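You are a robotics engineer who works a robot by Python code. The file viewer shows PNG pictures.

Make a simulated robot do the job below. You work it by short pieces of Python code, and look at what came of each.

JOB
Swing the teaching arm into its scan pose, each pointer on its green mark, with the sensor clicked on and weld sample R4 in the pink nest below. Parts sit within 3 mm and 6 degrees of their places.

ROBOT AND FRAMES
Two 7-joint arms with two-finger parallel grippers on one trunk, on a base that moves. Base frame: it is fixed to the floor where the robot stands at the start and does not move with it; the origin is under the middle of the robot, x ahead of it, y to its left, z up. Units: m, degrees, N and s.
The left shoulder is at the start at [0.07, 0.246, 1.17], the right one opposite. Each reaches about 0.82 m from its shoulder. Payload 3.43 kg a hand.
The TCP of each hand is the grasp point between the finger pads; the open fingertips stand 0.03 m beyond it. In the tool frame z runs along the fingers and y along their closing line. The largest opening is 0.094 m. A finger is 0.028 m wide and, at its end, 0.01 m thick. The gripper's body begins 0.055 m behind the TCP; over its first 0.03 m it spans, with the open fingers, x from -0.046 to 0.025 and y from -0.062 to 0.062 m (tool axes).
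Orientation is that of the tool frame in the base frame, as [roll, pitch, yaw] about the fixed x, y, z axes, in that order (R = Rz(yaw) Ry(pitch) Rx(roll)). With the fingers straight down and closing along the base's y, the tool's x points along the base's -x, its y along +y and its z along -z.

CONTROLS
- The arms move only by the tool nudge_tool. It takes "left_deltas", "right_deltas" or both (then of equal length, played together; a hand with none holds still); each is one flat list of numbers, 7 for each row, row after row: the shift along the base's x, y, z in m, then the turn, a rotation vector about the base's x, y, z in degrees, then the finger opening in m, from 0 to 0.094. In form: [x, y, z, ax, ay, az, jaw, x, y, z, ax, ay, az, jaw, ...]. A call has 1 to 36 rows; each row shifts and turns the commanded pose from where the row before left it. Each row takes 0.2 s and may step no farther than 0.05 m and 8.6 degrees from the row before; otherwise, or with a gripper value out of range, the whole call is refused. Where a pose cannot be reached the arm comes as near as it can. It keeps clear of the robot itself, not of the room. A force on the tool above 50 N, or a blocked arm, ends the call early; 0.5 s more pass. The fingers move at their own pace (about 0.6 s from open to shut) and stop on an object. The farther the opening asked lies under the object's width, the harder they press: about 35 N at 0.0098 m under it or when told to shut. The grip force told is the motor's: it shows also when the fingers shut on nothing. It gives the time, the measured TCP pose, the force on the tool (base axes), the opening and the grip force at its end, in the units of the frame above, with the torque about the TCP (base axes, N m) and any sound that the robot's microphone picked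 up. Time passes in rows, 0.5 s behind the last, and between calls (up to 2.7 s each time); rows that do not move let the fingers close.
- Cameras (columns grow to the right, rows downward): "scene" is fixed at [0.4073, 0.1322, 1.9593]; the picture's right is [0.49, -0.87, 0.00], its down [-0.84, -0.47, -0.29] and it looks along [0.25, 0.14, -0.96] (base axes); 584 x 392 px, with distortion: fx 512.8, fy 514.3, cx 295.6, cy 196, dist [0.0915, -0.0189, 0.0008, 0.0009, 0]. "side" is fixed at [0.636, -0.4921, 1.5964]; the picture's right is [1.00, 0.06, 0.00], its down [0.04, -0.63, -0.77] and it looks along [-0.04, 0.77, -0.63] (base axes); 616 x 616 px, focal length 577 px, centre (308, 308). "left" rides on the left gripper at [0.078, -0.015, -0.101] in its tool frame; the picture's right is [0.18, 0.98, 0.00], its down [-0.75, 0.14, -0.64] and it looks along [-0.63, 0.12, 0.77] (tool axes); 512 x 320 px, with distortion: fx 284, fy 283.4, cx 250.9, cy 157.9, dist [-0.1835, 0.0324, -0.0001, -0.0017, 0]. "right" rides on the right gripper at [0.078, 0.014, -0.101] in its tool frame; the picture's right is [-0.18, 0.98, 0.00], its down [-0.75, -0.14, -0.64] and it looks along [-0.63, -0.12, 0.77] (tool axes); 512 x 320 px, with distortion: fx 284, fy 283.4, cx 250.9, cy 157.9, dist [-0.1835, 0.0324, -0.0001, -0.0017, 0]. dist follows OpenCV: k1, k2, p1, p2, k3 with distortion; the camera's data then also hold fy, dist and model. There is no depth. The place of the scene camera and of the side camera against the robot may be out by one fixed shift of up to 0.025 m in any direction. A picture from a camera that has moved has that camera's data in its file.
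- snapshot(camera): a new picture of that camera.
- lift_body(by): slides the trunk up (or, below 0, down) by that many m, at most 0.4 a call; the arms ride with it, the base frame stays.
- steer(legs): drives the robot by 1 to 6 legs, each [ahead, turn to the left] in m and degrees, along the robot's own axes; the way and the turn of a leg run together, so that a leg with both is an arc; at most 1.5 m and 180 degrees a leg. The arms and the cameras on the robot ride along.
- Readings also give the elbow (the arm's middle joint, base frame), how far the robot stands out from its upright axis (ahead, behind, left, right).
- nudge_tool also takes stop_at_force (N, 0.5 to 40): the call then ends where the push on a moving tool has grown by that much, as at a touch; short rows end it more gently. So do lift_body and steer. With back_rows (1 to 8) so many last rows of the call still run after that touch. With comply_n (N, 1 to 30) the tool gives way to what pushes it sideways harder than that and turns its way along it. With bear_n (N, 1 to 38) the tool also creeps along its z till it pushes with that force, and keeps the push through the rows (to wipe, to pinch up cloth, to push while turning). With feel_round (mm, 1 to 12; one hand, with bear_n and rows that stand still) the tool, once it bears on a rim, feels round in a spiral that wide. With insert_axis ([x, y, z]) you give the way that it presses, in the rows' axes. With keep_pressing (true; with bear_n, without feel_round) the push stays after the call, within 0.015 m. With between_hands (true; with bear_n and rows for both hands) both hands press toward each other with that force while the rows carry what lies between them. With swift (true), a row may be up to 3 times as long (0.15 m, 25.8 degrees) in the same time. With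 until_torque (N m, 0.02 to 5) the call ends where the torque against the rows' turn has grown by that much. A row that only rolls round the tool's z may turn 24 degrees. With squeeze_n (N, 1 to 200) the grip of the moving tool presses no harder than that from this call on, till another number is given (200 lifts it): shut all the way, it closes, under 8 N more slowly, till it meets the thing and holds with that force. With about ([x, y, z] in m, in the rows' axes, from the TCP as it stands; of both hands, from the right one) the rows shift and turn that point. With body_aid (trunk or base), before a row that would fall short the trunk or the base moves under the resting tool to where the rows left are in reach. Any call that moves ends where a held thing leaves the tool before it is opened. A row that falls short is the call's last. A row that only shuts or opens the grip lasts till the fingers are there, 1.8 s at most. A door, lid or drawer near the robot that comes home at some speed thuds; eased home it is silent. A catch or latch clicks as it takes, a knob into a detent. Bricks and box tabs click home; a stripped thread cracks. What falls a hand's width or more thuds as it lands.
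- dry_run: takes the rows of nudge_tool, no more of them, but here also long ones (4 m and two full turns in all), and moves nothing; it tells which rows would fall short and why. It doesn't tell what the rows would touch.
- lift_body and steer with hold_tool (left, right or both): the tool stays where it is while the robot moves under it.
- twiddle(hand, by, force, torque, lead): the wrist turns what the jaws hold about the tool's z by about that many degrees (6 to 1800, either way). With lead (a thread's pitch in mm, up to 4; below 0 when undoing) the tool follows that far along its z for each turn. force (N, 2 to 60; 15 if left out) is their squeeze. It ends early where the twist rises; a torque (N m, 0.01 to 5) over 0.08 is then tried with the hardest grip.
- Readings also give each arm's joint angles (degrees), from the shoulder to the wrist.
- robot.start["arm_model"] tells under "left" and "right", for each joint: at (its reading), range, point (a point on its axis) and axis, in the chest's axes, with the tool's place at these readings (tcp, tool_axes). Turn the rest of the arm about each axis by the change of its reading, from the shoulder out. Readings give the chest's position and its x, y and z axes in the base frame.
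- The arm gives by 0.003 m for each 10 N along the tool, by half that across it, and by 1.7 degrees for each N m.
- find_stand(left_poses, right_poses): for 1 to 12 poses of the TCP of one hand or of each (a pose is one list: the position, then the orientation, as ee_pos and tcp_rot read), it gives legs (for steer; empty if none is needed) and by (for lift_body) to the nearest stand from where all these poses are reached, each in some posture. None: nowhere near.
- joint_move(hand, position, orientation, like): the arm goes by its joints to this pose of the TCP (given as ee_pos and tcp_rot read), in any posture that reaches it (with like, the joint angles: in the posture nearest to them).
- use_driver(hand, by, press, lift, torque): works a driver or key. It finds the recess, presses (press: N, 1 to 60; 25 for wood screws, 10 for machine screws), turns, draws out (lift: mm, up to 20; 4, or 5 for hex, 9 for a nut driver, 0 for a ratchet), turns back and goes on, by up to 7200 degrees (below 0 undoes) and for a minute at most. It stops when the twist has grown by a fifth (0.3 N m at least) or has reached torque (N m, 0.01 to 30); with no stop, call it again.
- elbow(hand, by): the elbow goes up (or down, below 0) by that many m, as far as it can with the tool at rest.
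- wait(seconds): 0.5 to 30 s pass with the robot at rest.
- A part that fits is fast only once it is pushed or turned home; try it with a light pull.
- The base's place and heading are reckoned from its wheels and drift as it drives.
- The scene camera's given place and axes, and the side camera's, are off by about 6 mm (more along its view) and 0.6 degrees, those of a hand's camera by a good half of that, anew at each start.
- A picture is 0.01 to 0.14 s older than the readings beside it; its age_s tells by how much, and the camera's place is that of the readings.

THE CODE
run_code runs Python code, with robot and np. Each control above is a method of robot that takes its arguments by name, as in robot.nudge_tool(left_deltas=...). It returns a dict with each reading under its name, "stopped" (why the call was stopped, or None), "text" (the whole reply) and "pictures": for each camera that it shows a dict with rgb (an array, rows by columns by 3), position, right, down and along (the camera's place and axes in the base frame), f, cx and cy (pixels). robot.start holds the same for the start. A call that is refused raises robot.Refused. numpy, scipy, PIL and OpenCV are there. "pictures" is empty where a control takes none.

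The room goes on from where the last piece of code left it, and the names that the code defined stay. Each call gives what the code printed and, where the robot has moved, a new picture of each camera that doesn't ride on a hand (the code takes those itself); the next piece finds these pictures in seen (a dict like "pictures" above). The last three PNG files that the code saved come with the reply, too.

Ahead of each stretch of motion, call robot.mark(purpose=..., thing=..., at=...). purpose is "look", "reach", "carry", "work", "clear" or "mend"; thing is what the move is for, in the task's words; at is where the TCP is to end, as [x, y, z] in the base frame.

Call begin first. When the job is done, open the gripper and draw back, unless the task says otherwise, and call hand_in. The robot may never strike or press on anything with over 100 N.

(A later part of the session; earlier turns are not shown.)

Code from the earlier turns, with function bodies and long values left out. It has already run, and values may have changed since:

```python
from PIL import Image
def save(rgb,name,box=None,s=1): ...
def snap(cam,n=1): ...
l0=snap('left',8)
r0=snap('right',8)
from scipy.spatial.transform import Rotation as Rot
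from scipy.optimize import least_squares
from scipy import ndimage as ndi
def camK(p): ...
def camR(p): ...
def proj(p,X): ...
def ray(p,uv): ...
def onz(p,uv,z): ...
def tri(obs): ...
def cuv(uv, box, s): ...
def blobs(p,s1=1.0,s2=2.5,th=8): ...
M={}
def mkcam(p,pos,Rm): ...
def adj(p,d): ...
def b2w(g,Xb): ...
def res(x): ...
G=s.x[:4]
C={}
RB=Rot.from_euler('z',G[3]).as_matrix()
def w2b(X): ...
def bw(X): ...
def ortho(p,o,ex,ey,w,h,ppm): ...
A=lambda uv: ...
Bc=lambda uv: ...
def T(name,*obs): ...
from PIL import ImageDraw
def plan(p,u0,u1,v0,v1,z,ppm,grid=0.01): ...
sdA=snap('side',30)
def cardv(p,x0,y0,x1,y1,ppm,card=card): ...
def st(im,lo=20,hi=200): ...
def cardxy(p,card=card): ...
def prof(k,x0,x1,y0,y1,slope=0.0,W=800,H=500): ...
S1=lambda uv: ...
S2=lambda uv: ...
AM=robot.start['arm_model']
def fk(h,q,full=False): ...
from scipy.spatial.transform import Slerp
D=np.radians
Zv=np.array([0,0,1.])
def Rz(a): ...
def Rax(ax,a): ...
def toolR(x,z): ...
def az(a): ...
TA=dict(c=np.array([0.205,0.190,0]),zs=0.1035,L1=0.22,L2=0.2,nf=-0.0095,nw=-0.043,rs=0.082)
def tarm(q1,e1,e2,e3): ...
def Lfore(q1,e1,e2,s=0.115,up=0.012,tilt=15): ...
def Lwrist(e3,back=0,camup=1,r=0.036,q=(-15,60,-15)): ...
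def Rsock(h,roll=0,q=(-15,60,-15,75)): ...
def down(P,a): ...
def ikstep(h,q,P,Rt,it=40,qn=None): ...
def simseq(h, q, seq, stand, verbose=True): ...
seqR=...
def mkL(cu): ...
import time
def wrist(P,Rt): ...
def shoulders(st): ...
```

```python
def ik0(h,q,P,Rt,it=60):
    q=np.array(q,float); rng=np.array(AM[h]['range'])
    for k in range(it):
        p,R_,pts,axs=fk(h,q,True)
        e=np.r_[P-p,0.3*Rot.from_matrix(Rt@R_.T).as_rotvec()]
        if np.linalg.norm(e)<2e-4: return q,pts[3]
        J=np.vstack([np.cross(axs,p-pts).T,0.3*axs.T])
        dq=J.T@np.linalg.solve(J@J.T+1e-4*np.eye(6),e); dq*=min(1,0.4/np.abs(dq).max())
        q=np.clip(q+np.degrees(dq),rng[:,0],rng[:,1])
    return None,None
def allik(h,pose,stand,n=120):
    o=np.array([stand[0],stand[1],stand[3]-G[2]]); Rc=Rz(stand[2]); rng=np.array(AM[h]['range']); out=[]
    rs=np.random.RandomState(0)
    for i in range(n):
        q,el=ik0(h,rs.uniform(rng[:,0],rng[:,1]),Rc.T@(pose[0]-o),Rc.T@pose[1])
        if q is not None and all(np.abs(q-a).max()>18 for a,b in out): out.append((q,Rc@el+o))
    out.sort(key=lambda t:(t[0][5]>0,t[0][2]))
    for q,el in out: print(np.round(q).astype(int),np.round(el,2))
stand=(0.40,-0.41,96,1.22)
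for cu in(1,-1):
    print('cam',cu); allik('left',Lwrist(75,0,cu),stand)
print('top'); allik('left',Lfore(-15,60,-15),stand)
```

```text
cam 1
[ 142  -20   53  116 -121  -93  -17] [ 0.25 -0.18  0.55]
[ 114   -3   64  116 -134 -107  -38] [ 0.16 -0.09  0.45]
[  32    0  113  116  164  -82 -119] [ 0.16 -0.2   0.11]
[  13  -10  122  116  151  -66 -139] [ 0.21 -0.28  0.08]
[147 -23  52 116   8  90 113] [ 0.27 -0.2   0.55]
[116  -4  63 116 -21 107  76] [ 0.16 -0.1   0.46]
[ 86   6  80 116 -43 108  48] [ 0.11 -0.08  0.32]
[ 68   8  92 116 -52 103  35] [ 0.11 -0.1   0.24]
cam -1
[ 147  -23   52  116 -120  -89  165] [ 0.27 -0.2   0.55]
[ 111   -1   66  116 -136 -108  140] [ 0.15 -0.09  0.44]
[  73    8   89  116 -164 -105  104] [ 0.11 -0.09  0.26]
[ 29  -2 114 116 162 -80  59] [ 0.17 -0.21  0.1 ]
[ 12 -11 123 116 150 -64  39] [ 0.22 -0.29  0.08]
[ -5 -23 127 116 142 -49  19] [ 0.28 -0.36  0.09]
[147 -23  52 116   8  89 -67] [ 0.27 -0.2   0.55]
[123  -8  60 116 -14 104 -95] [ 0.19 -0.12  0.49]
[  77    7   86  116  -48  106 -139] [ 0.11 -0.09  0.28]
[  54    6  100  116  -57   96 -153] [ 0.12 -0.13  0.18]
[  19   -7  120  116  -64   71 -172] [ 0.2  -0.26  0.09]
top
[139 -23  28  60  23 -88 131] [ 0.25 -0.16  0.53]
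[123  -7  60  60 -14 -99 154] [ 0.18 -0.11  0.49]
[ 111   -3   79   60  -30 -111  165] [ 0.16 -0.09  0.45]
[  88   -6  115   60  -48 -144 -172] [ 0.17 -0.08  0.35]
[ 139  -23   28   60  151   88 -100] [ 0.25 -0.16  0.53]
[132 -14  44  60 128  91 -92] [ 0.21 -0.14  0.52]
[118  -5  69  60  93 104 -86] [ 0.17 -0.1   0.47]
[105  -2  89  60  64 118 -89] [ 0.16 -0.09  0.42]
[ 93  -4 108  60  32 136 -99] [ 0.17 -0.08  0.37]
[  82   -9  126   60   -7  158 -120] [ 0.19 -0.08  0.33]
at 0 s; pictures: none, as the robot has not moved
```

```python
ST={'last':robot.start}
def rd(): return ST['last']
def Rb(): return Rot.from_euler('z',G[3]).as_matrix()
def toW(pose): return G[:3]+Rb()@pose[0], Rb()@pose[1]
def toB(pose): return Rb().T@(pose[0]-G[:3]), Rb().T@pose[1]
def cur(h,r=None):
    r=r or rd(); return np.array(r[h+'_ee_pos'],float),Rot.from_euler('xyz',r[h+'_tcp_rot'],degrees=True).as_matrix()
def curB(h): return toB(cur(h))
def path(p0,j0,wps,v=0.18,w=36,sm=0.45):
    # wps: (pose, jaw[, speed]) in one frame; returns poses every 0.2 s with rounded corners
    ts=[0];Ps=[p0[0]];Rs=[p0[1]];Js=[j0]
    for wp in wps:
        (P,R_),j=wp[0],wp[1]; vv=wp[2] if len(wp)>2 else v
        dt=max(np.linalg.norm(P-Ps[-1])/vv,np.degrees(Rot.from_matrix(R_@Rs[-1].T).magnitude())/w,1e-3)
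        ts.append(ts[-1]+dt);Ps.append(P);Rs.append(R_);Js.append(j)
    ts=np.array(ts);Ps=np.array(Ps);sl=Slerp(ts,Rot.from_matrix(Rs))
    n=int(np.ceil((ts[-1]+sm)/0.2)); out=[]
    for t in np.linspace(-sm/2,ts[-1]+sm/2,n+1)[1:]:
        tt=np.clip(t+np.linspace(-sm/2,sm/2,9),0,ts[-1])
        out.append((np.array([np.interp(tt,ts,Ps[:,i]).mean() for i in range(3)]),sl(tt).mean().as_matrix(),float(np.interp(tt,ts,Js).mean())))
    return out
def rows(p0,poses):
    P,R_=p0; out=[]
    for Pn,Rn,j in poses:
        out.append(np.r_[Rb()@(Pn-P),Rb()@np.degrees(Rot.from_matrix(Rn@R_.T).as_rotvec()),np.clip(j,0,0.094)]); P,R_=Pn,Rn
    return np.array(out)
def pad(a,n,front=0):
    z=np.r_[np.zeros(6),a[-1,6]]; z0=np.r_[np.zeros(6),a[0,6]]
    return np.array([z0]*front+list(a)+[z]*(n-len(a)-front))
def fl(a): return [float(round(x,6)) for x in np.ravel(a)]
def args(L=None,R=None):
    n=max(len(a) for a in(L,R) if a is not None); k={}
    if L is not None: k['left_deltas']=fl(pad(L,n))
    if R is not None: k['right_deltas']=fl(pad(R,n))
    return k
def show(r,hs=('left','right')):
    print('t',r.get('clock'),'stopped:',r['stopped'],{k:r[k] for k in r if 'sound' in k or 'heard' in k})
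    for h in hs:
        P,R_=toB(cur(h,r))
        print(h,'B',np.round(P*1000,1),'x',np.round(R_[:,0],3),'z',np.round(R_[:,2],3),'F',np.round(Rb().T@r[h+'_contact_force'],1),'T',np.round(Rb().T@r[h+'_ft_torque'],2),'w',r[h+'_width'],'g',r[h+'_grasp_force'],'q',r[h+'_joint angles'])
def go(L=None,R=None,**kw):
    r=robot.nudge_tool(**args(L,R),**kw); ST['last']=r
    show(r,[h for h,a in(('left',L),('right',R)) if a is not None]); return r
def dry(L=None,R=None):
    k=args(L,R); r=robot.dry_run(**k); print(len(list(k.values())[0])//7,'rows:',r['text']); return r
def mark(purpose,thing,PB): robot.mark(purpose=purpose,thing=thing,at=[float(round(x,4)) for x in G[:3]+Rb()@np.array(PB)])
stand=(0.372,-0.408,95,1.23)
simseq('right',AM['right']['at'],seqR,stand); simseq('left',AM['left']['at'],mkL(-1),stand)
# hover pose over the forearm, as it will stand after the drive, expressed before the drive
hov=Lfore(-150,105,0,up=0.125)
o1=np.array([stand[0],stand[1],0]); o0=w2b([0,0,0])[0]*[1,1,0]; Rrel=Rz(-np.degrees(G[3])+0.2-stand[2])
pre=(o0+Rrel@(hov[0]-o1)-[0,0,0.06],Rrel@hov[1]); print(hov[0],pre[0],curB('left')[0])
Lr=rows(curB('left'),path(curB('left'),0.094,[(pre,0.06)]))
dry(Lr)
```

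```text
over       [ 102    8   62   68   88   84 -148] err 0.0 elbow [ 0.6  -0.03  0.41]
samp       [  94    6   60   63   86   78 -146] err 0.0 elbow [ 0.59 -0.03  0.36]
nest       [101  40  58 106  71  75 -27] err 0.0 elbow [ 0.76 -0.07  0.39]
sens       [ 96  33  58  68  84  78 -77] err 0.0 elbow [ 0.73 -0.05  0.37]
up         [126  40  58  81  84 107 -81] err 0.0 elbow [ 0.76 -0.1   0.49]
sock       [135  56  71 107  91 105 -53] err 0.0 elbow [ 0.82 -0.16  0.48]
in         [131  56  72 109  89 102 -50] err 0.0 elbow [ 0.82 -0.15  0.47]
roll       [ 129   57   75  109   88  103 -140] err 0.0 elbow [ 0.82 -0.15  0.47]
off        [ 135   55   76  103   88  114 -148] err 0.0 elbow [ 0.82 -0.16  0.49]
over       [ 135   -6   16   45   25 -125   -7] err 0.0 elbow [ 0.14 -0.14  0.54]
fore       [ 135   -4   17   56   14 -109  -12] err 0.0 elbow [ 0.13 -0.13  0.54]
sw-105     [ 138   -5   15   61   29 -113   33] err 0.0 elbow [ 0.13 -0.14  0.55]
sw-60      [ 139   -6   15   63   38 -107   74] err 0.0 elbow [ 0.14 -0.15  0.56]
sw-15      [139  -8  13  62  41 -94 111] err 0.0 elbow [ 0.15 -0.15  0.56]
sh         [136 -23  30  57  20 -89 135] err 11.0 elbow [ 0.23 -0.15  0.53]
off        [ 135  -23   38   46   20 -104  146] err 1.0 elbow [ 0.23 -0.15  0.53]
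pre        [ 140  -21   63  124 -107 -112  169] err 0.0 elbow [ 0.23 -0.17  0.55]
wr         [ 124  -13   59  111 -126 -104  152] err 0.0 elbow [ 0.19 -0.11  0.5 ]
w20        [ 120  -19   59  106 -124 -106   98] err 0.0 elbow [ 0.22 -0.11  0.48]
w-35       [ 117  -22   54  104 -126 -108   47] err 0.0 elbow [ 0.23 -0.11  0.46]
w-90       [ 117  -20   50  107 -128 -108   -4] err 0.0 elbow [ 0.22 -0.11  0.46]
back       [ 110  -15   56  120 -119 -132    3] err 0.0 elbow [ 0.2  -0.09  0.44]
[0.15   0.1692 0.441 ] [0.3979 0.0649 0.381 ] [0.2233 0.0149 0.2583]
12 rows: every row is in reach
at 0 s; pictures: scene, side
```

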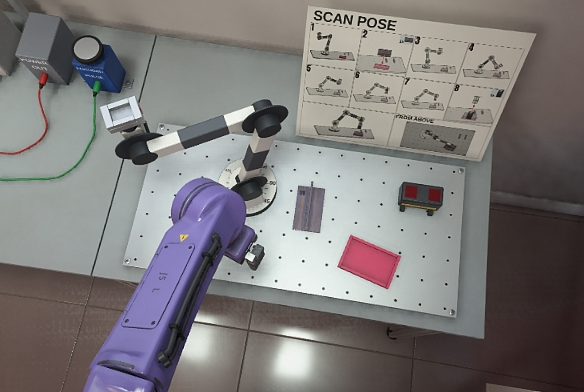

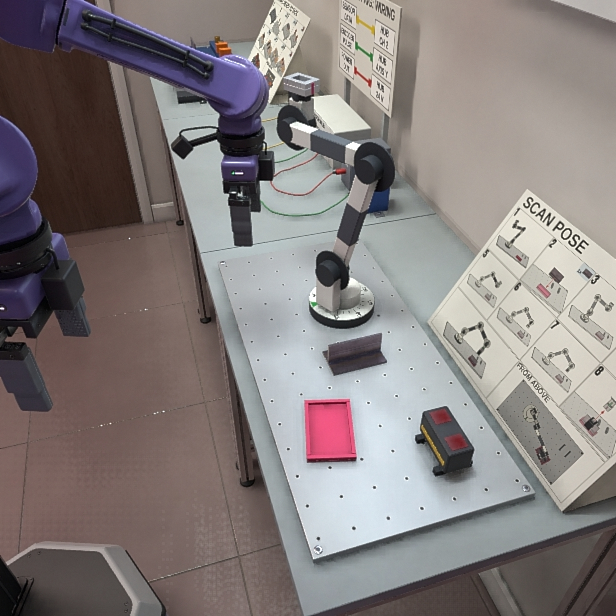

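```python
def boxl(c,ax,h):
    c=np.array(c);V=np.array([[i,j,k] for i in(-1,1) for j in(-1,1) for k in(-1,1)])
    X=c+(V*np.array(h))@np.array(ax)
    return [np.linspace(X[a],X[b],6) for a in range(8) for b in range(a) if np.abs(V[a]-V[b]).sum()==2]
def circ(c,e1,e2,r): 
    t=np.linspace(0,2*np.pi,40)[:,None]; return [np.array(c)+r*(np.cos(t)*e1+np.sin(t)*e2)]
def model(q1,e1,e2,e3,roll=0,sensor=False):
    t=tarm(q1,e1,e2,e3); a,n=t['a'],t['n']; Ls=[]
    Ls+=circ(TA['c']+Zv*0.021,a,n,0.064)
    for c,nh,nd in((t['S'],0.050,0.030),(t['E'],0.026,0.004),(t['W'],-0.001,-0.022)):
        Ls+=circ(c+nh*n,a,Zv,0.02)+circ(c+nd*n,a,Zv,0.04)
    Ls+=boxl(t['E']+0.1*t['d2']+TA['nf']*n,[t['d2'],n,t['p2']],[0.038,0.009,0.015])
    Ls+=boxl(t['S']+0.11*t['d1']+0.018*n,[t['d1'],n,t['d'](e1+90)],[0.038,0.009,0.015])
    Ls+=boxl(t['W']+0.035*t['d3']+TA['nw']*n,[t['d3'],n,t['p3']],[0.02,0.018,0.015])
    Rr=Rax(t['d3'],roll); ax=[t['d3'],Rr@n,Rr@t['p3']]; K=t['W']+TA['nw']*n
    Ls+=boxl(K+(TA['rs']-0.01)*t['d3'],ax,[0.01,0.018,0.0255])
    if sensor: Ls+=boxl(K+(TA['rs']+0.022)*t['d3'],ax,[0.022,0.02,0.042])
    else: Ls+=boxl(K+TA['rs']*t['d3'],ax,[0,0.0105,0.0145])
    return Ls
G0=G.copy()
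def over(p,Ls,box,s,g=None,col=(0,255,0)):
    g=G0 if g is None else g
    im=Image.fromarray(np.asarray(p['rgb']).astype(np.uint8)).crop(box); im=im.resize((im.width*s,im.height*s),Image.BICUBIC); d=ImageDraw.Draw(im)
    for L_ in Ls:
        X=b2w(g,L_)
        if ((X-p['position'])@p['along']).min()<0.02: continue
        uv=(proj(p,X)-box[:2]+0.5)*s-0.5; d.line([tuple(x) for x in uv],fill=col)
    return np.array(im)
Ls=model(-150,105,0,90)
save(over(C['sc'],Ls,(90,85,300,225),8),'a.png'); save(over(C['sd'],Ls,(260,65,410,335),6),'b.png')
Pl,Rl=cur('left',robot.start)
def handl(P,R_,w=0.094,side=-1):
    ax=R_.T; Ls=boxl(P+R_@[-0.0105,0,-0.07],ax,[0.0355,0.062,0.015])
    for s_ in(-1,1): Ls+=boxl(P+R_@[0,s_*(w/2+0.005),-0.0125],ax,[0.014,0.005,0.0425])
    Ls+=circ(P+R_@[0.078,0.015*side,-0.101],ax[0],ax[2],0.02)+circ(P+R_@[0,0,-0.19],ax[0],ax[2],0.05)
    return Ls
save(over(C['sd'],handl(*toB((Pl,Rl))),(160,40,300,260),6),'c.png')
```

```text
at 0 s; pictures: a.png, b.png, c.png
```

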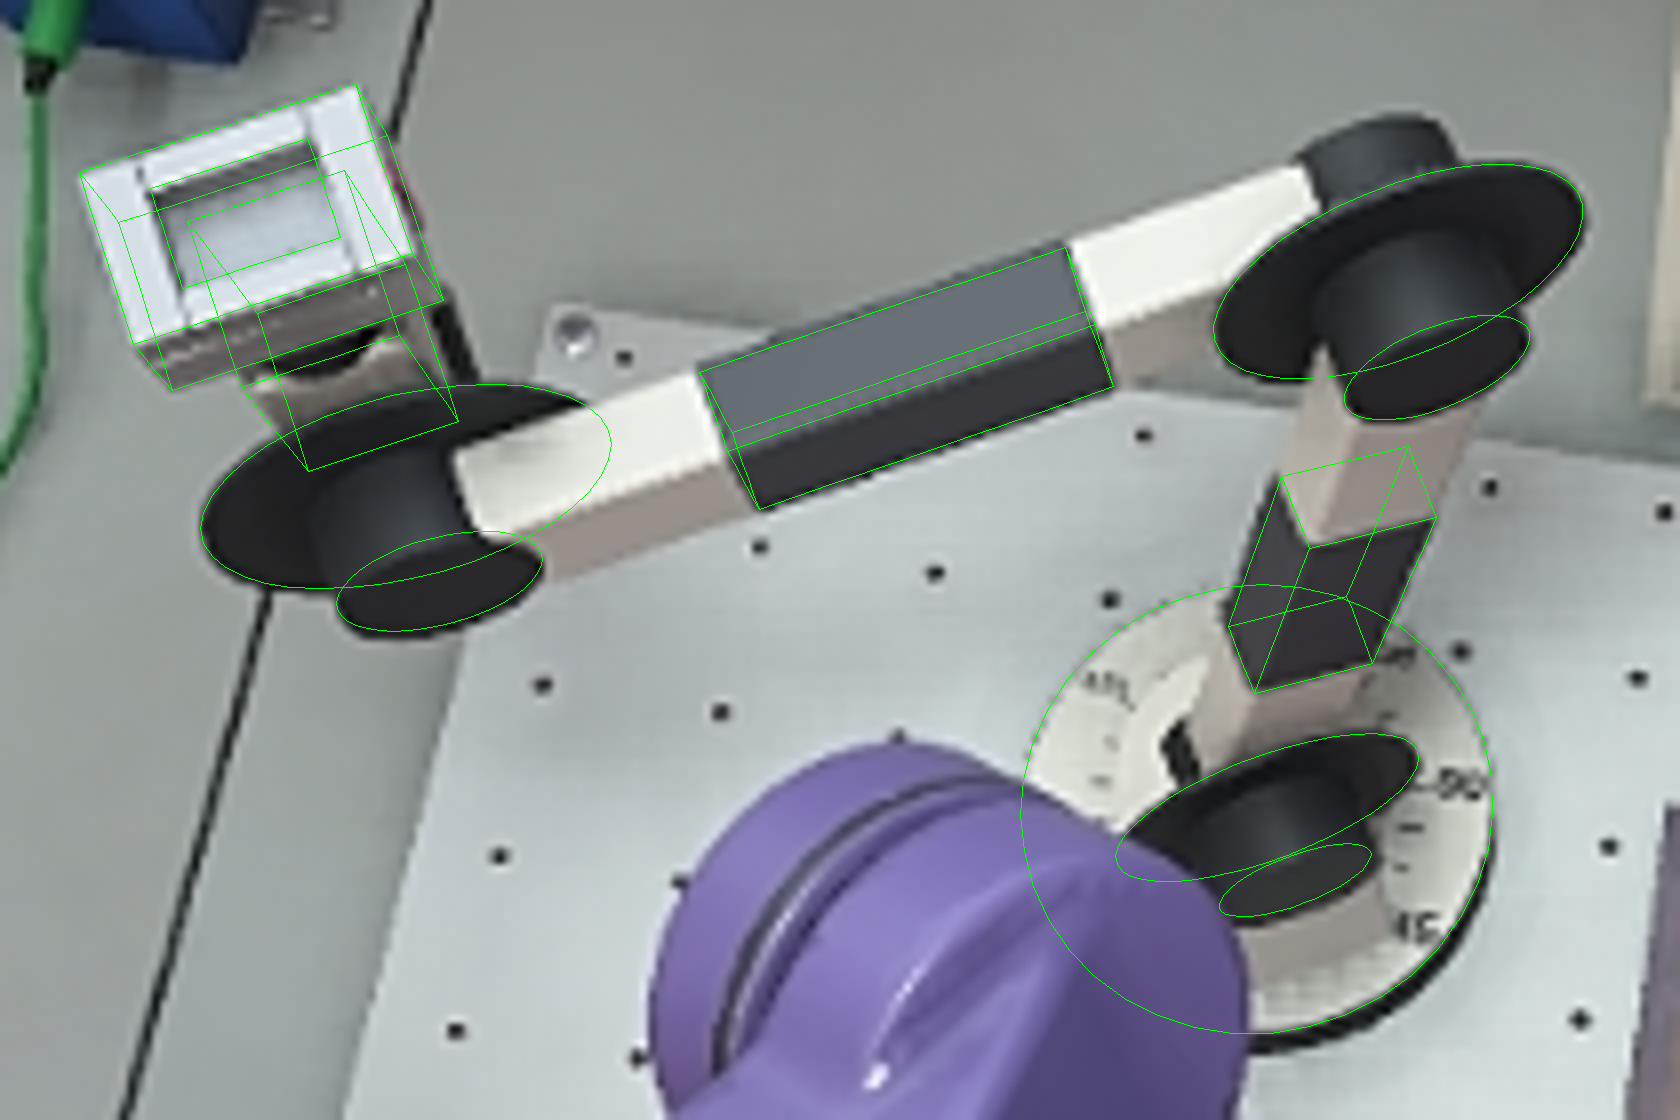

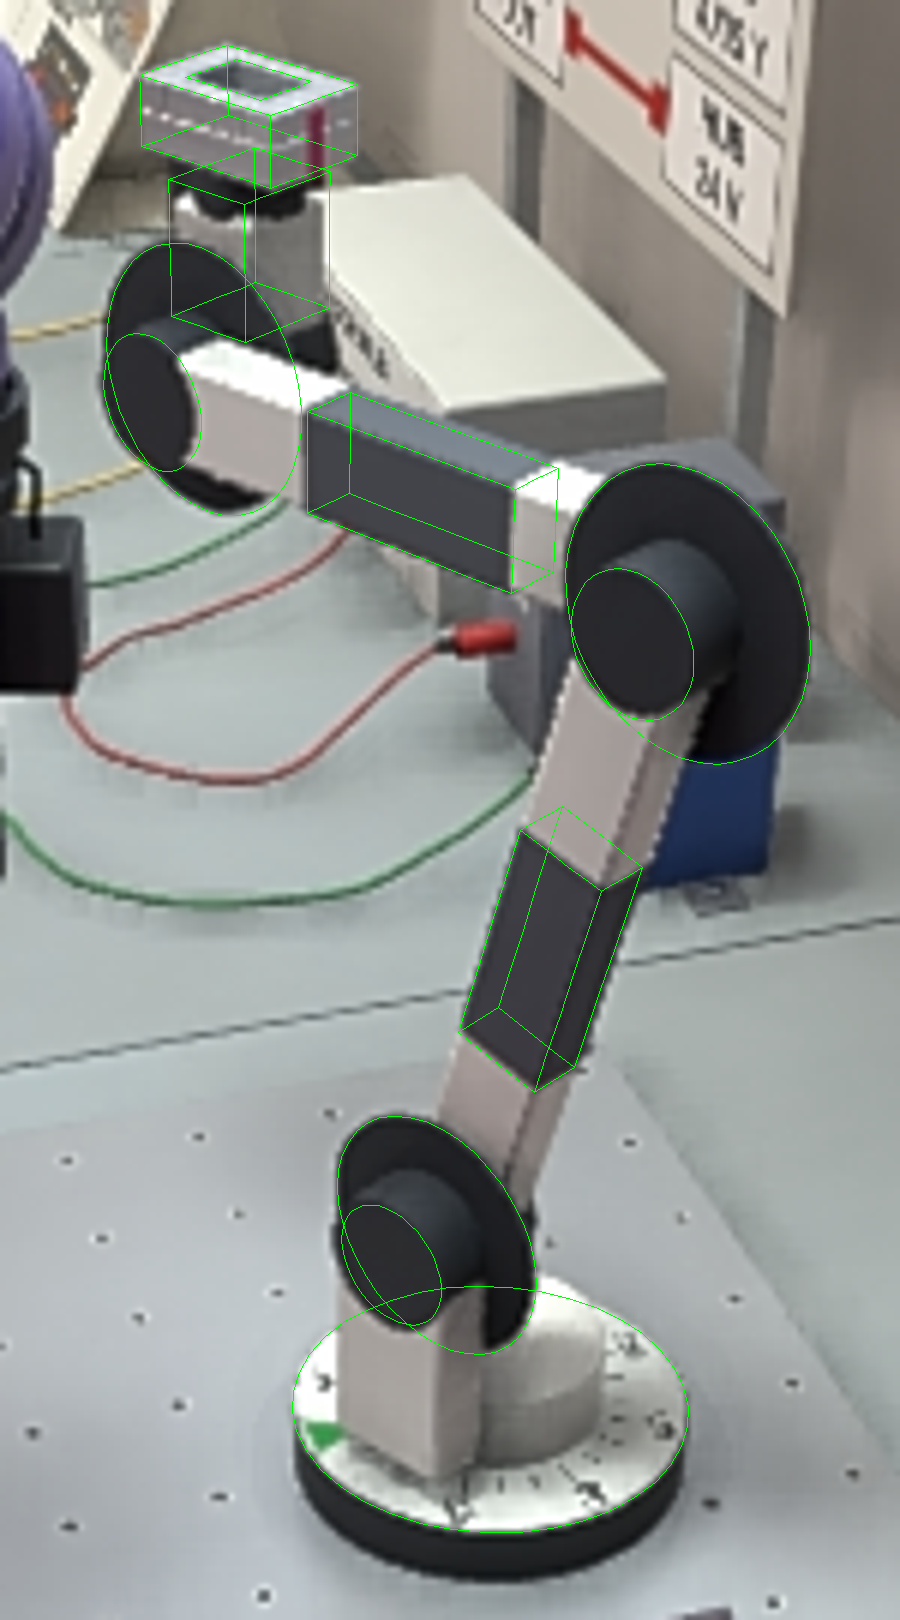

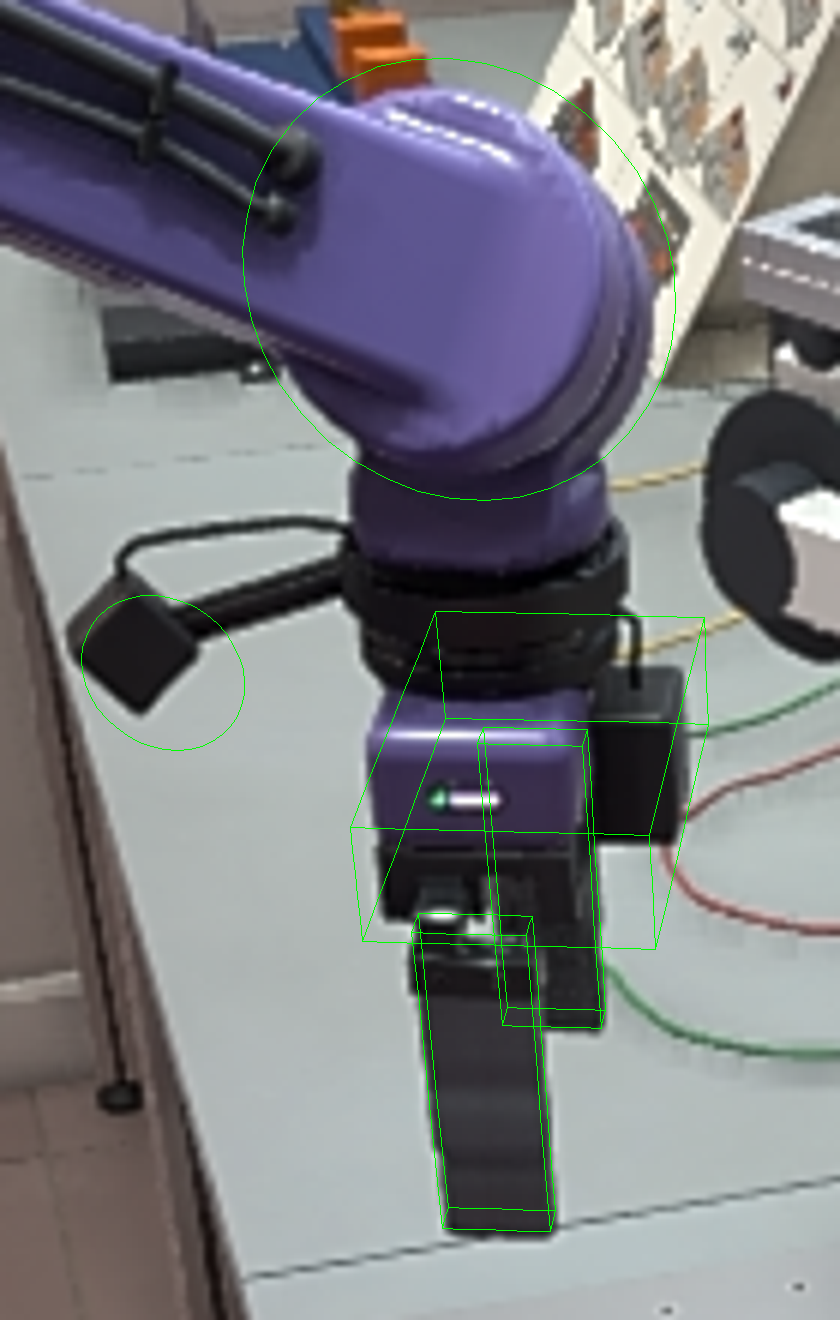

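```python
stand=(0.376,-0.406,92,1.23)
o1=np.array([stand[0],stand[1],0]); Rrel=Rz(-np.degrees(G[3])+0.2-stand[2])
pre=(o0+Rrel@(hov[0]-o1)-[0,0,0.06],Rrel@hov[1])
Lr=rows(curB('left'),path(curB('left'),0.094,[(pre,0.06)]))
mark('reach','teaching arm',hov[0])
go(Lr)
r=robot.lift_body(by=0.06); ST['last']=r; show(r)
r=robot.steer(legs=[[0.149,22.3]]); ST['last']=r; show(r); print(r['text'])
```

```text
t 3.1 stopped: None {}
left B [359.9  66.7 380.2] x [-0.956 -0.132  0.262] z [-0.26  -0.032 -0.965] F [-0.2  0.1  0.1] T [ 0.01 -0.03  0.02] w 0.0599 g 0.1 q [139.3, -5.0, 8.1, 42.8, 35.0, -133.0, -5.9]
t 4.4 stopped: None {}
left B [360.8  66.3 440.6] x [-0.957 -0.13   0.261] z [-0.258 -0.035 -0.965] F [-0.6 -0.5 -1. ] T [0.   0.03 0.01] w 0.0599 g 0.1 q [139.3, -5.1, 7.9, 42.9, 35.2, -132.9, -6.0]
right B [ 548.7 -251.   389.5] x [-0.353 -0.936 -0.002] z [ 0.002  0.001 -1.   ] F [-0.5 -0.1 -0.2] T [ 0.01 -0.01 -0.02] w 0.094 g 0.0 q [145.8, 34.5, 72.0, 113.2, 102.7, 108.0, -143.7]
t 6.7 stopped: None {}
left B [153.3 171.7 441.1] x [-0.838 -0.481  0.259] z [-0.226 -0.126 -0.966] F [0.6 0.4 0.3] T [0.   0.01 0.01] w 0.0599 g 0.0 q [139.4, -5.0, 8.0, 43.0, 35.1, -132.8, -6.1]
right B [446.5 -52.7 391.3] x [ 0.025 -1.    -0.003] z [-0.002  0.003 -1.   ] F [-0.4 -0.6  0.2] T [0.04 0.04 0.04] w 0.094 g 0.1 q [145.9, 34.6, 72.1, 113.2, 102.7, 108.1, -143.8]
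clock: 6.7
left_ee_pos: [0.6083, 0.4395, 1.3118]
left_tcp_rot: [179.8, -15.0, 140.3]
left_contact_force: [0.6, -0.4, 0.3]
left_ft_torque: [0.01, 0.0, 0.01]
left_width: 0.0599
left_grasp_force: 0.0
left_joint angles: [139.4, -5.0, 8.0, 43.0, 35.1, -132.8, -6.1]
left_elbow: [0.3258, 0.3304, 1.4292]
right_ee_pos: [0.5005, 0.0863, 1.262]
right_tcp_rot: [179.9, 0.2, -158.1]
right_contact_force: [-0.7, 0.2, 0.2]
right_ft_torque: [0.05, -0.02, 0.04]
right_width: 0.094
right_grasp_force: 0.1
right_joint angles: [145.9, 34.6, 72.1, 113.2, 102.7, 108.1, -143.8]
right_elbow: [0.4943, -0.2478, 1.4337]
trunk travel left (down, up): [-0.81, 0.03]
robot x, y, heading: [0.1495, 0.0295, 22.0]
stands out: [0.665, 0.272, 0.309, 0.457]
chest position: [0.1461, 0.0269, 1.2299]
chest axes: [[0.927, 0.375, 0.0009], [-0.375, 0.927, 0.0005], [-0.0007, -0.0008, 1.0]]
at 7 s; pictures: scene, side
```

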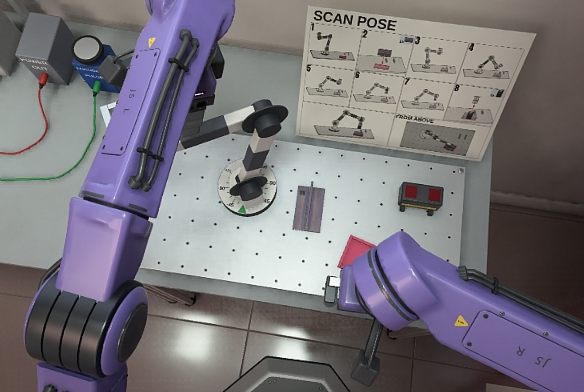

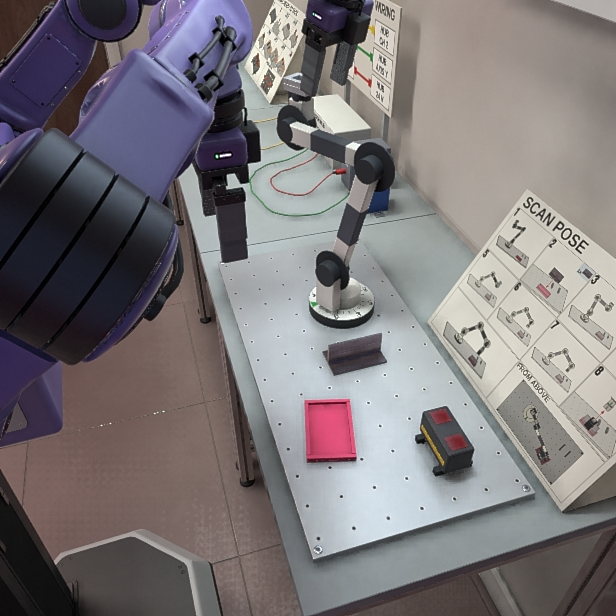

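```python
def adjc(p,d):
    Rm=camR(p); return mkcam(p,p['position']+Rm@d[:3],Rm@Rot.from_rotvec(d[3:6]).as_matrix())
MOUNT={'left':np.zeros(6),'right':np.zeros(6)}
VIEWS=[('left',0,l0,M['l']),('right',0,r0,M['r'])]
GR=np.array([[i*.05,j*.05,0] for i in range(14) for j in range(7)])
def match(h,p,g,tol=0.009):
    q=adjc(p,MOUNT[h]); dist=np.linalg.norm(onz(q,[[256,100]],g[2])[0]-q['position'])
    s_=float(np.clip(0.36/dist,1,2.0))
    g_=np.asarray(p['rgb'],float).mean(2); d=ndi.gaussian_filter(g_,2.5*s_)-ndi.gaussian_filter(g_,s_)
    m=(d==ndi.maximum_filter(d,7))&(d>4); b=[]; rr=5*s_; e=int(rr+2)
    for y,x in zip(*np.nonzero(m)):
        if y<e or x<e or y>g_.shape[0]-e-1 or x>g_.shape[1]-e-1: continue
        ring=[g_[int(round(y+rr*np.sin(a))),int(round(x+rr*np.cos(a)))] for a in np.linspace(0,2*np.pi,16,endpoint=False)]
        if np.ptp(ring)>25 or np.mean(ring)<90: continue
        b.append((x+(d[y,x-1]-d[y,x+1])/(2*(d[y,x-1]-2*d[y,x]+d[y,x+1])),y+(d[y-1,x]-d[y+1,x])/(2*(d[y-1,x]-2*d[y,x]+d[y+1,x]))))
    if not b: return np.zeros((0,3)),np.zeros((0,2))
    b=np.array(b); W=(onz(q,b,g[2])-g[:3])@Rot.from_euler('z',g[3]).as_matrix()
    dd=np.linalg.norm(W[:,None]-GR[None],axis=2); i=dd.argmin(1); ok=dd.min(1)<tol
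    return GR[i[ok]],b[ok]
def calib():
    global G,MOUNT,Gs
    def res(x):
        gs=[x[:4],np.r_[x[4:6],x[2],x[6]]]; mo={'left':x[7:13],'right':x[13:19]}; out=[]
        for k,(h,ep,p,(X,uv)) in enumerate(VIEWS):
            dv=x[19+6*k:25+6*k]
            if len(X): out.append(((proj(adjc(adjc(p,mo[h]),dv),b2w(gs[ep],X))-uv)/0.25).ravel())
            out+= [dv[:3]/0.0005,dv[3:]/D(0.1)]
        for h in mo: out+=[mo[h][:3]/0.002,mo[h][3:]/D(0.3)]
        return np.concatenate(out)
    x0=np.r_[G0,G[0],G[1],G[3],MOUNT['left'],MOUNT['right'],np.zeros(6*len(VIEWS))]
    s=least_squares(res,x0,loss='soft_l1',f_scale=2,x_scale=0.01); x=s.x
    G=np.r_[x[4:6],x[2],x[6]]; MOUNT={'left':x[7:13],'right':x[13:19]}
    print('G0',x[:4],'G',G,np.degrees(G[3]))
    for h in MOUNT: print(h,MOUNT[h][:3]*1000,np.degrees(MOUNT[h][3:]))
    for k,(h,ep,p,(X,uv)) in enumerate(VIEWS):
        dv=x[19+6*k:25+6*k]; print(h,ep,len(X),np.round(dv[:3]*1000,2),np.round(np.degrees(dv[3:]),2))
l1=snap('left',4); r1=snap('right',4)
for h,p in(('left',l1),('right',r1)): VIEWS.append((h,1,p,match(h,p,G,0.012)))
calib()
def hv(h,p,Ls,s=3,box=(0,0,512,320)): return over(adjc(p,MOUNT[h]),Ls,box,s,G)
holes=[c_ for X in GR for c_ in circ(X,[1,0,0],[0,1,0],0.004)] if False else [circ(X,np.array([1,0,0]),np.array([0,1,0]),0.005)[0] for X in GR]
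save(hv('left',l1,model(-150,105,0,90)+holes),'a.png'); save(hv('right',r1,holes),'b.png')
```

```text
G0 [ 0.3931  0.524   0.8706 -1.2131] G [ 0.3949  0.5241  0.8706 -1.2137] -69.53814900187842
left [-0.0269 -1.0183  0.8001] [ 0.0097 -0.2739 -0.1011]
right [ 1.0446  0.6028 -1.3923] [-0.0843  0.0883 -0.0668]
left 0 45 [-0.02 -0.17  0.14] [ 0.04  0.02 -0.01]
right 0 24 [ 0.03  0.07 -0.03] [-0.03 -0.02  0.02]
left 1 26 [ 0.02  0.11 -0.09] [-0.04 -0.05  0.  ]
right 1 55 [ 0.03 -0.03 -0.05] [ 0.02  0.03 -0.03]
at 7 s; pictures: a.png, b.png
```

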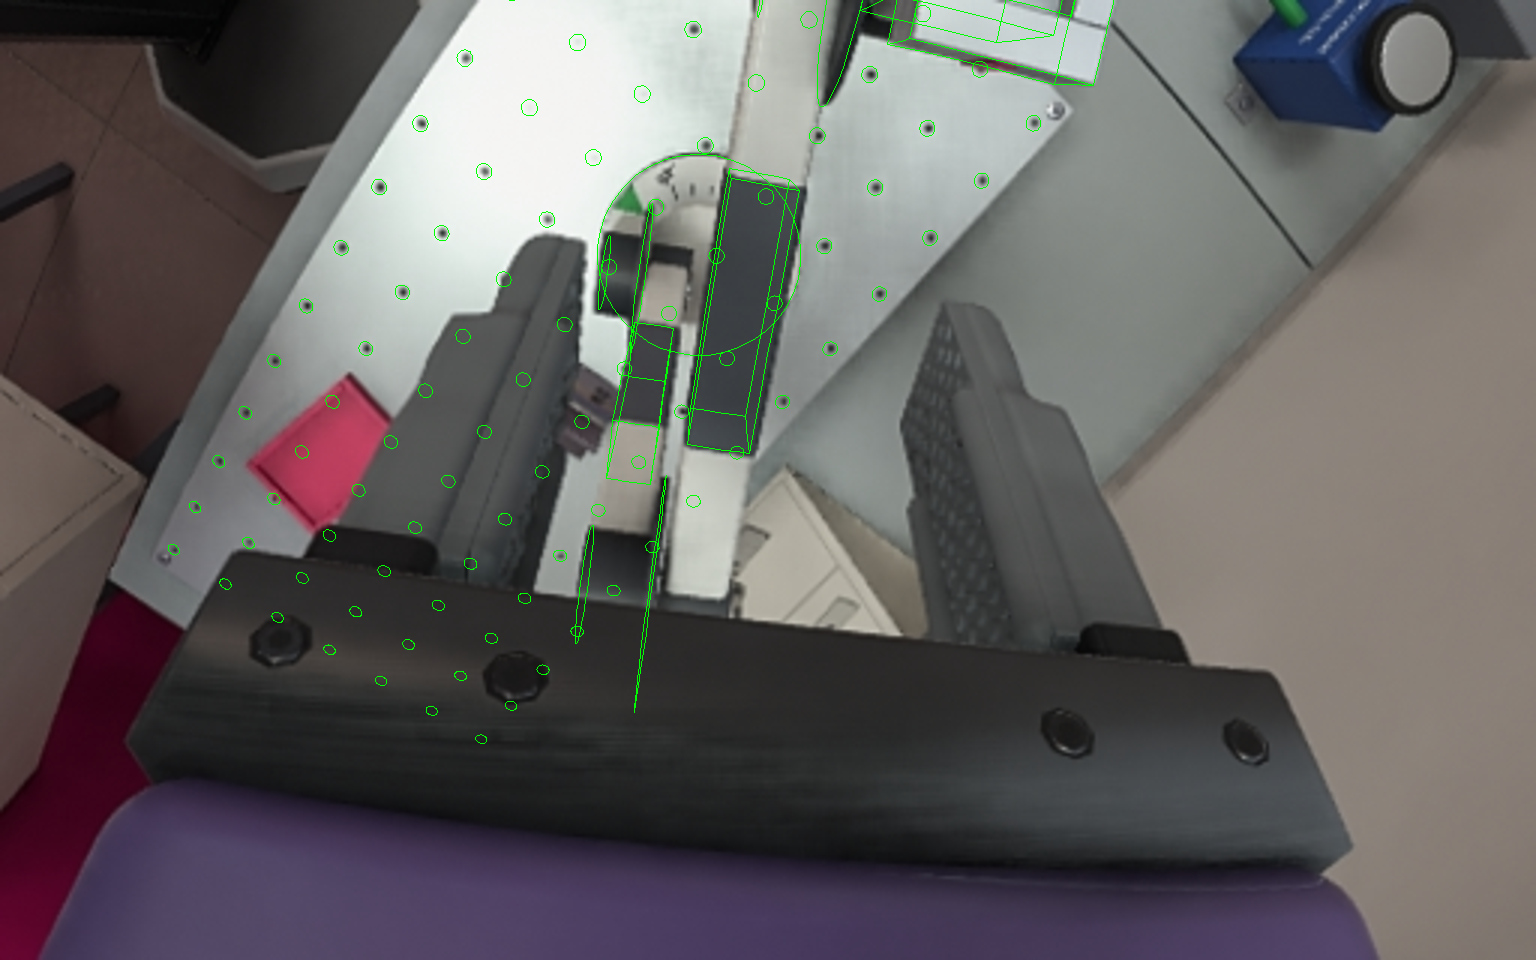

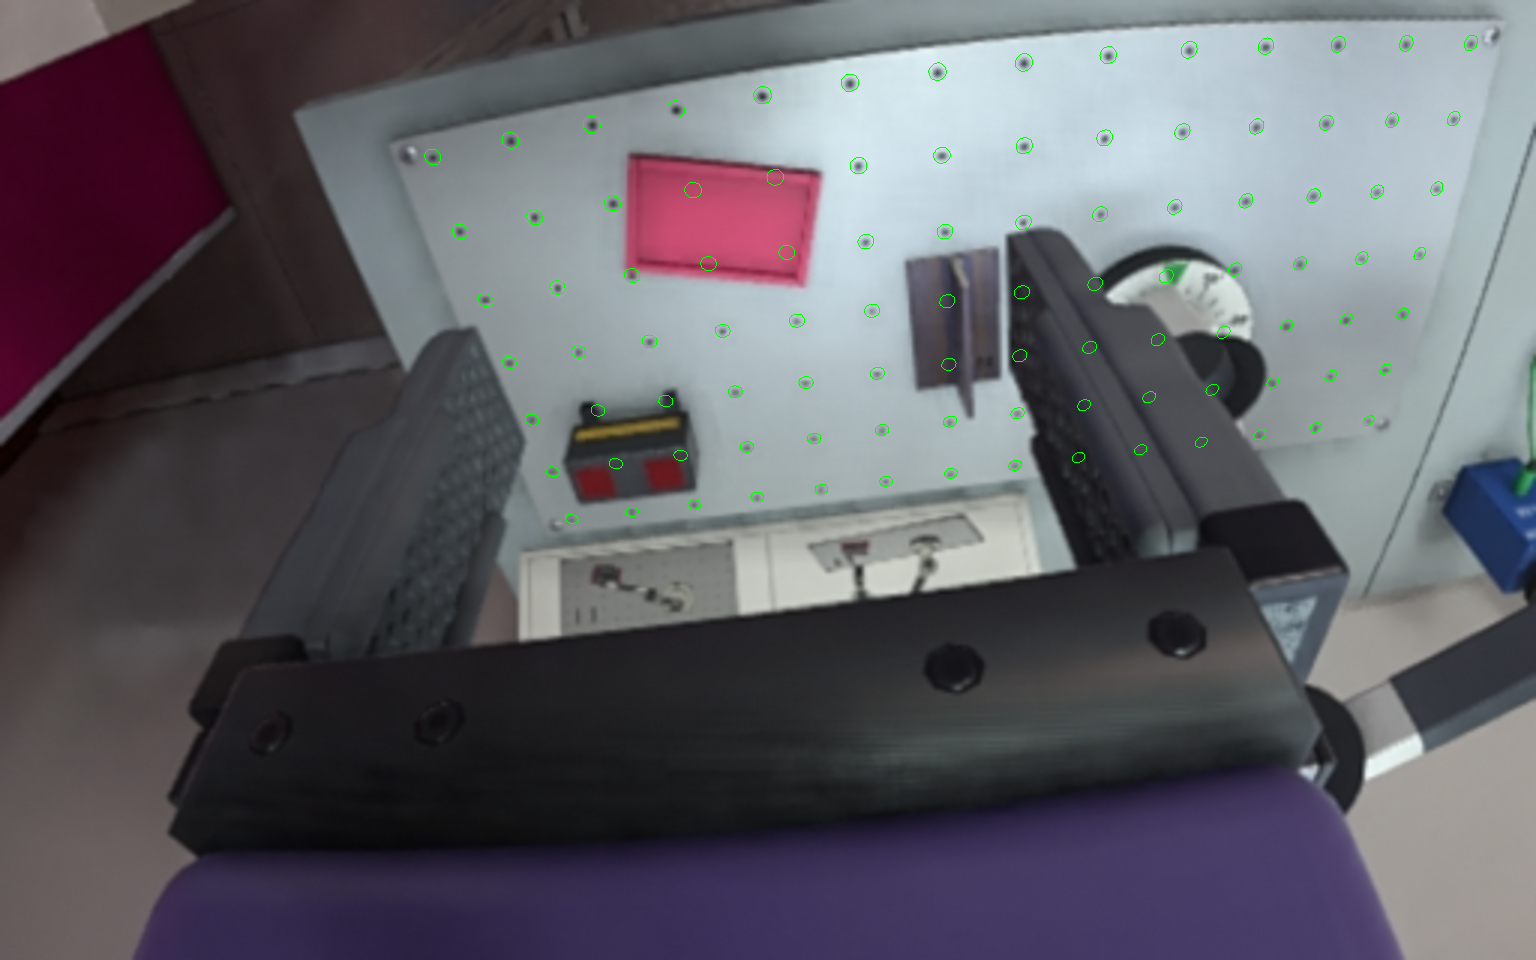

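```python
SAMP=dict(c=np.array([0.3451,0.1645,0]),yaw=91.4)
NEST=dict(c=np.array([0.4865,0.0695,0]),yaw=-15.0)
def Rsamp(c,yaw,z,tilt=8):
    d=az(yaw); return np.array([c[0],c[1],z]),toolR(-d,-Zv*np.cos(D(tilt))+d*np.sin(D(tilt)))
p0=curB('right')
Rr=rows(p0,path(p0,0.094,[(Rsamp([0.36,0.135],91.4,0.17),0.045),(Rsamp(SAMP['c']-az(91.4)*0.008,91.4,0.105),0.034,0.12)],v=0.2))
d_=dry(R=Rr)
if 'every row is in reach' in d_['text']:
    mark('reach','weld sample R4',[0.3451,0.1645,0.047]); go(R=Rr)
    r2=snap('right',4); VIEWS.append(('right',1,r2,match('right',r2,G))); calib()
    def sampl(c,yaw,z0=0):
        ax=[az(yaw),az(yaw+90),Zv]
        return boxl(np.array([c[0],c[1],z0+0.0025]),ax,[0.05,0.03,0.0025])+boxl(np.array([c[0],c[1],z0+0.025]),ax,[0.05,0.002,0.02])
    def nestl():
        ax=[az(NEST['yaw']),az(NEST['yaw']+90),Zv]
        return boxl(NEST['c']+Zv*0.005,ax,[0.057,0.037,0.005])+boxl(NEST['c']+Zv*0.007,ax,[0.0515,0.0315,0.003])
    save(hv('right',r2,sampl(SAMP['c'],SAMP['yaw'])+nestl()+holes),'a.png')
```

```text
13 rows: every row is in reach
t 9.9 stopped: None {}
right B [344.1 156.8 104.8] x [ 0.021 -0.991 -0.132] z [ 0.004  0.132 -0.991] F [-0.4 -0.  -0.8] T [-0.    0.02  0.02] w 0.0339 g 0.1 q [103.8, 2.9, 58.6, 71.3, 86.2, 74.8, -138.0]
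G0 [ 0.3937  0.5244  0.8709 -1.2147] G [ 0.396   0.5246  0.8709 -1.2156] -69.6462222532138
left [ 0.3387 -0.5326  0.7805] [-0.0092 -0.3156 -0.0197]
right [ 1.6404  0.8282 -2.1061] [-0.081   0.0187  0.0018]
left 0 45 [-0.06 -0.2   0.15] [ 0.05  0.   -0.02]
right 0 24 [ 0.07 -0.02  0.07] [-0.02 -0.02  0.01]
left 1 26 [ 0.08  0.16 -0.1 ] [-0.05 -0.04  0.02]
right 1 55 [-0.02  0.01  0.43] [-0.01  0.01 -0.02]
right 1 16 [ 0.04  0.06 -0.72] [0.01 0.01 0.01]
at 10 s; pictures: scene, side, a.png
```

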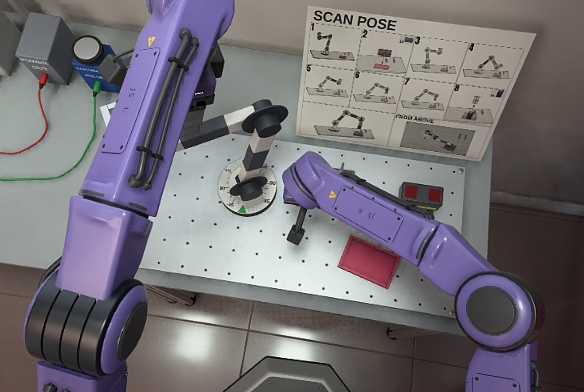

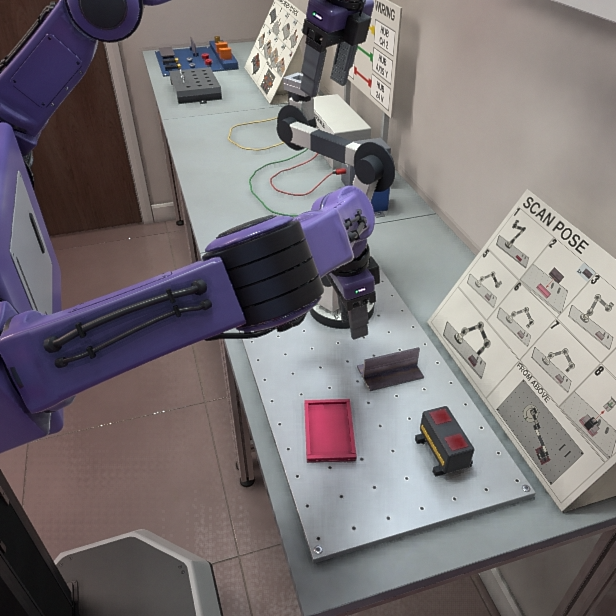

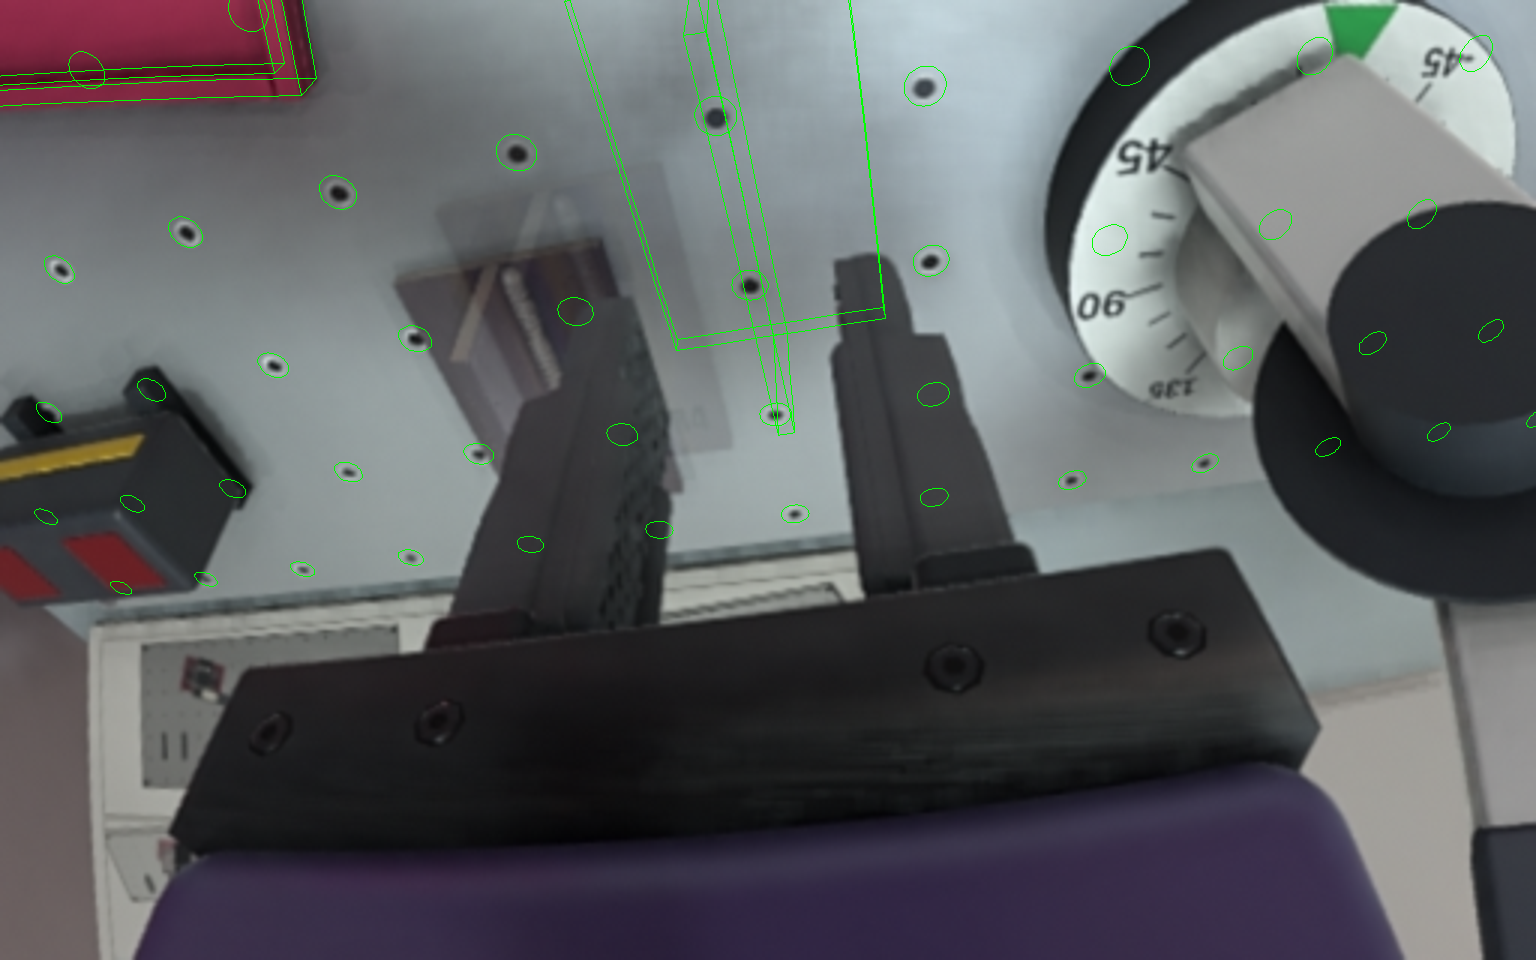

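```python
print(rd()['text'])
a=robot.snapshot(camera='right'); print(a['text'],a['taken'])
r3=snap('right',4); r3b=snap('right',4); print('diff',np.abs(r3['rgb']-r3b['rgb']).max(),np.percentile(np.abs(r3['rgb']-r3b['rgb']),99.9))
def fixed(n=6):
    a=dict(C['sc']); a['rgb']=snap('scene',n)['rgb']; b=dict(C['sd']); b['rgb']=snap('side',n)['rgb']; return a,b
sc1,sd1=fixed()
def planh(h,p,u0,u1,v0,v1,z,ppm):
    q=adjc(p,MOUNT[h]); # express this camera in the first board frame
    Rr_=RB@Rb().T; return plan2(mkcam(q,G0[:3]+Rr_@(q['position']-G[:3]),Rr_@camR(q)),u0,u1,v0,v1,z,ppm)
def hc(h,p):
    q=adjc(p,MOUNT[h]); Rr_=RB@Rb().T; return mkcam(q,G0[:3]+Rr_@(q['position']-G[:3]),Rr_@camR(q))
def bw(X): return b2w(G0,X)
def w2b(X): return (np.atleast_2d(X)-G0[:3])@RB
R3=hc('right',r3)
save(np.hstack([plan(p,0.35,0.47,0.16,0.31,0.004,5000) for p in (R3,sd1,sc1)]),'a.png')
save(over(sd1,model(-150,105,0,90)+nestl(),(270,70,500,490),4),'b.png')
save(r3['rgb'],'c.png',None,3)
```

```text
clock: 9.9
left_ee_pos: [0.6087, 0.4403, 1.312]
left_tcp_rot: [179.9, -15.0, 140.2]
left_contact_force: [-0.5, 0.6, -0.8]
left_ft_torque: [0.0, -0.02, 0.05]
left_width: 0.0599
left_grasp_force: 0.0
left_joint angles: [139.4, -5.0, 8.0, 43.0, 35.1, -132.8, -6.1]
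left_elbow: [0.3258, 0.3304, 1.4292]
right_ee_pos: [0.6621, 0.2565, 0.9754]
right_tcp_rot: [-179.6, 7.6, -158.3]
right_contact_force: [-0.2, 0.4, -0.8]
right_ft_torque: [0.02, 0.01, 0.02]
right_width: 0.0339
right_grasp_force: 0.1
right_joint angles: [103.8, 2.9, 58.6, 71.3, 86.2, 74.8, -138.0]
right_elbow: [0.5627, -0.0564, 1.2834]
right joints allow a turn about the tool's z of: [310.0, -30.0]
trunk travel left (down, up): [-0.81, 0.03]
robot x, y, heading: [0.1496, 0.0295, 22.0]
stands out: [0.667, 0.272, 0.309, 0.315]
chest position: [0.1476, 0.029, 1.2296]
chest axes: [[0.927, 0.3751, -0.0001], [-0.3751, 0.927, 0.0], [0.0001, 0.0001, 1.0]]
taken 
diff 9.25 8.25
at 10 s; pictures: a.png, b.png, c.png
```

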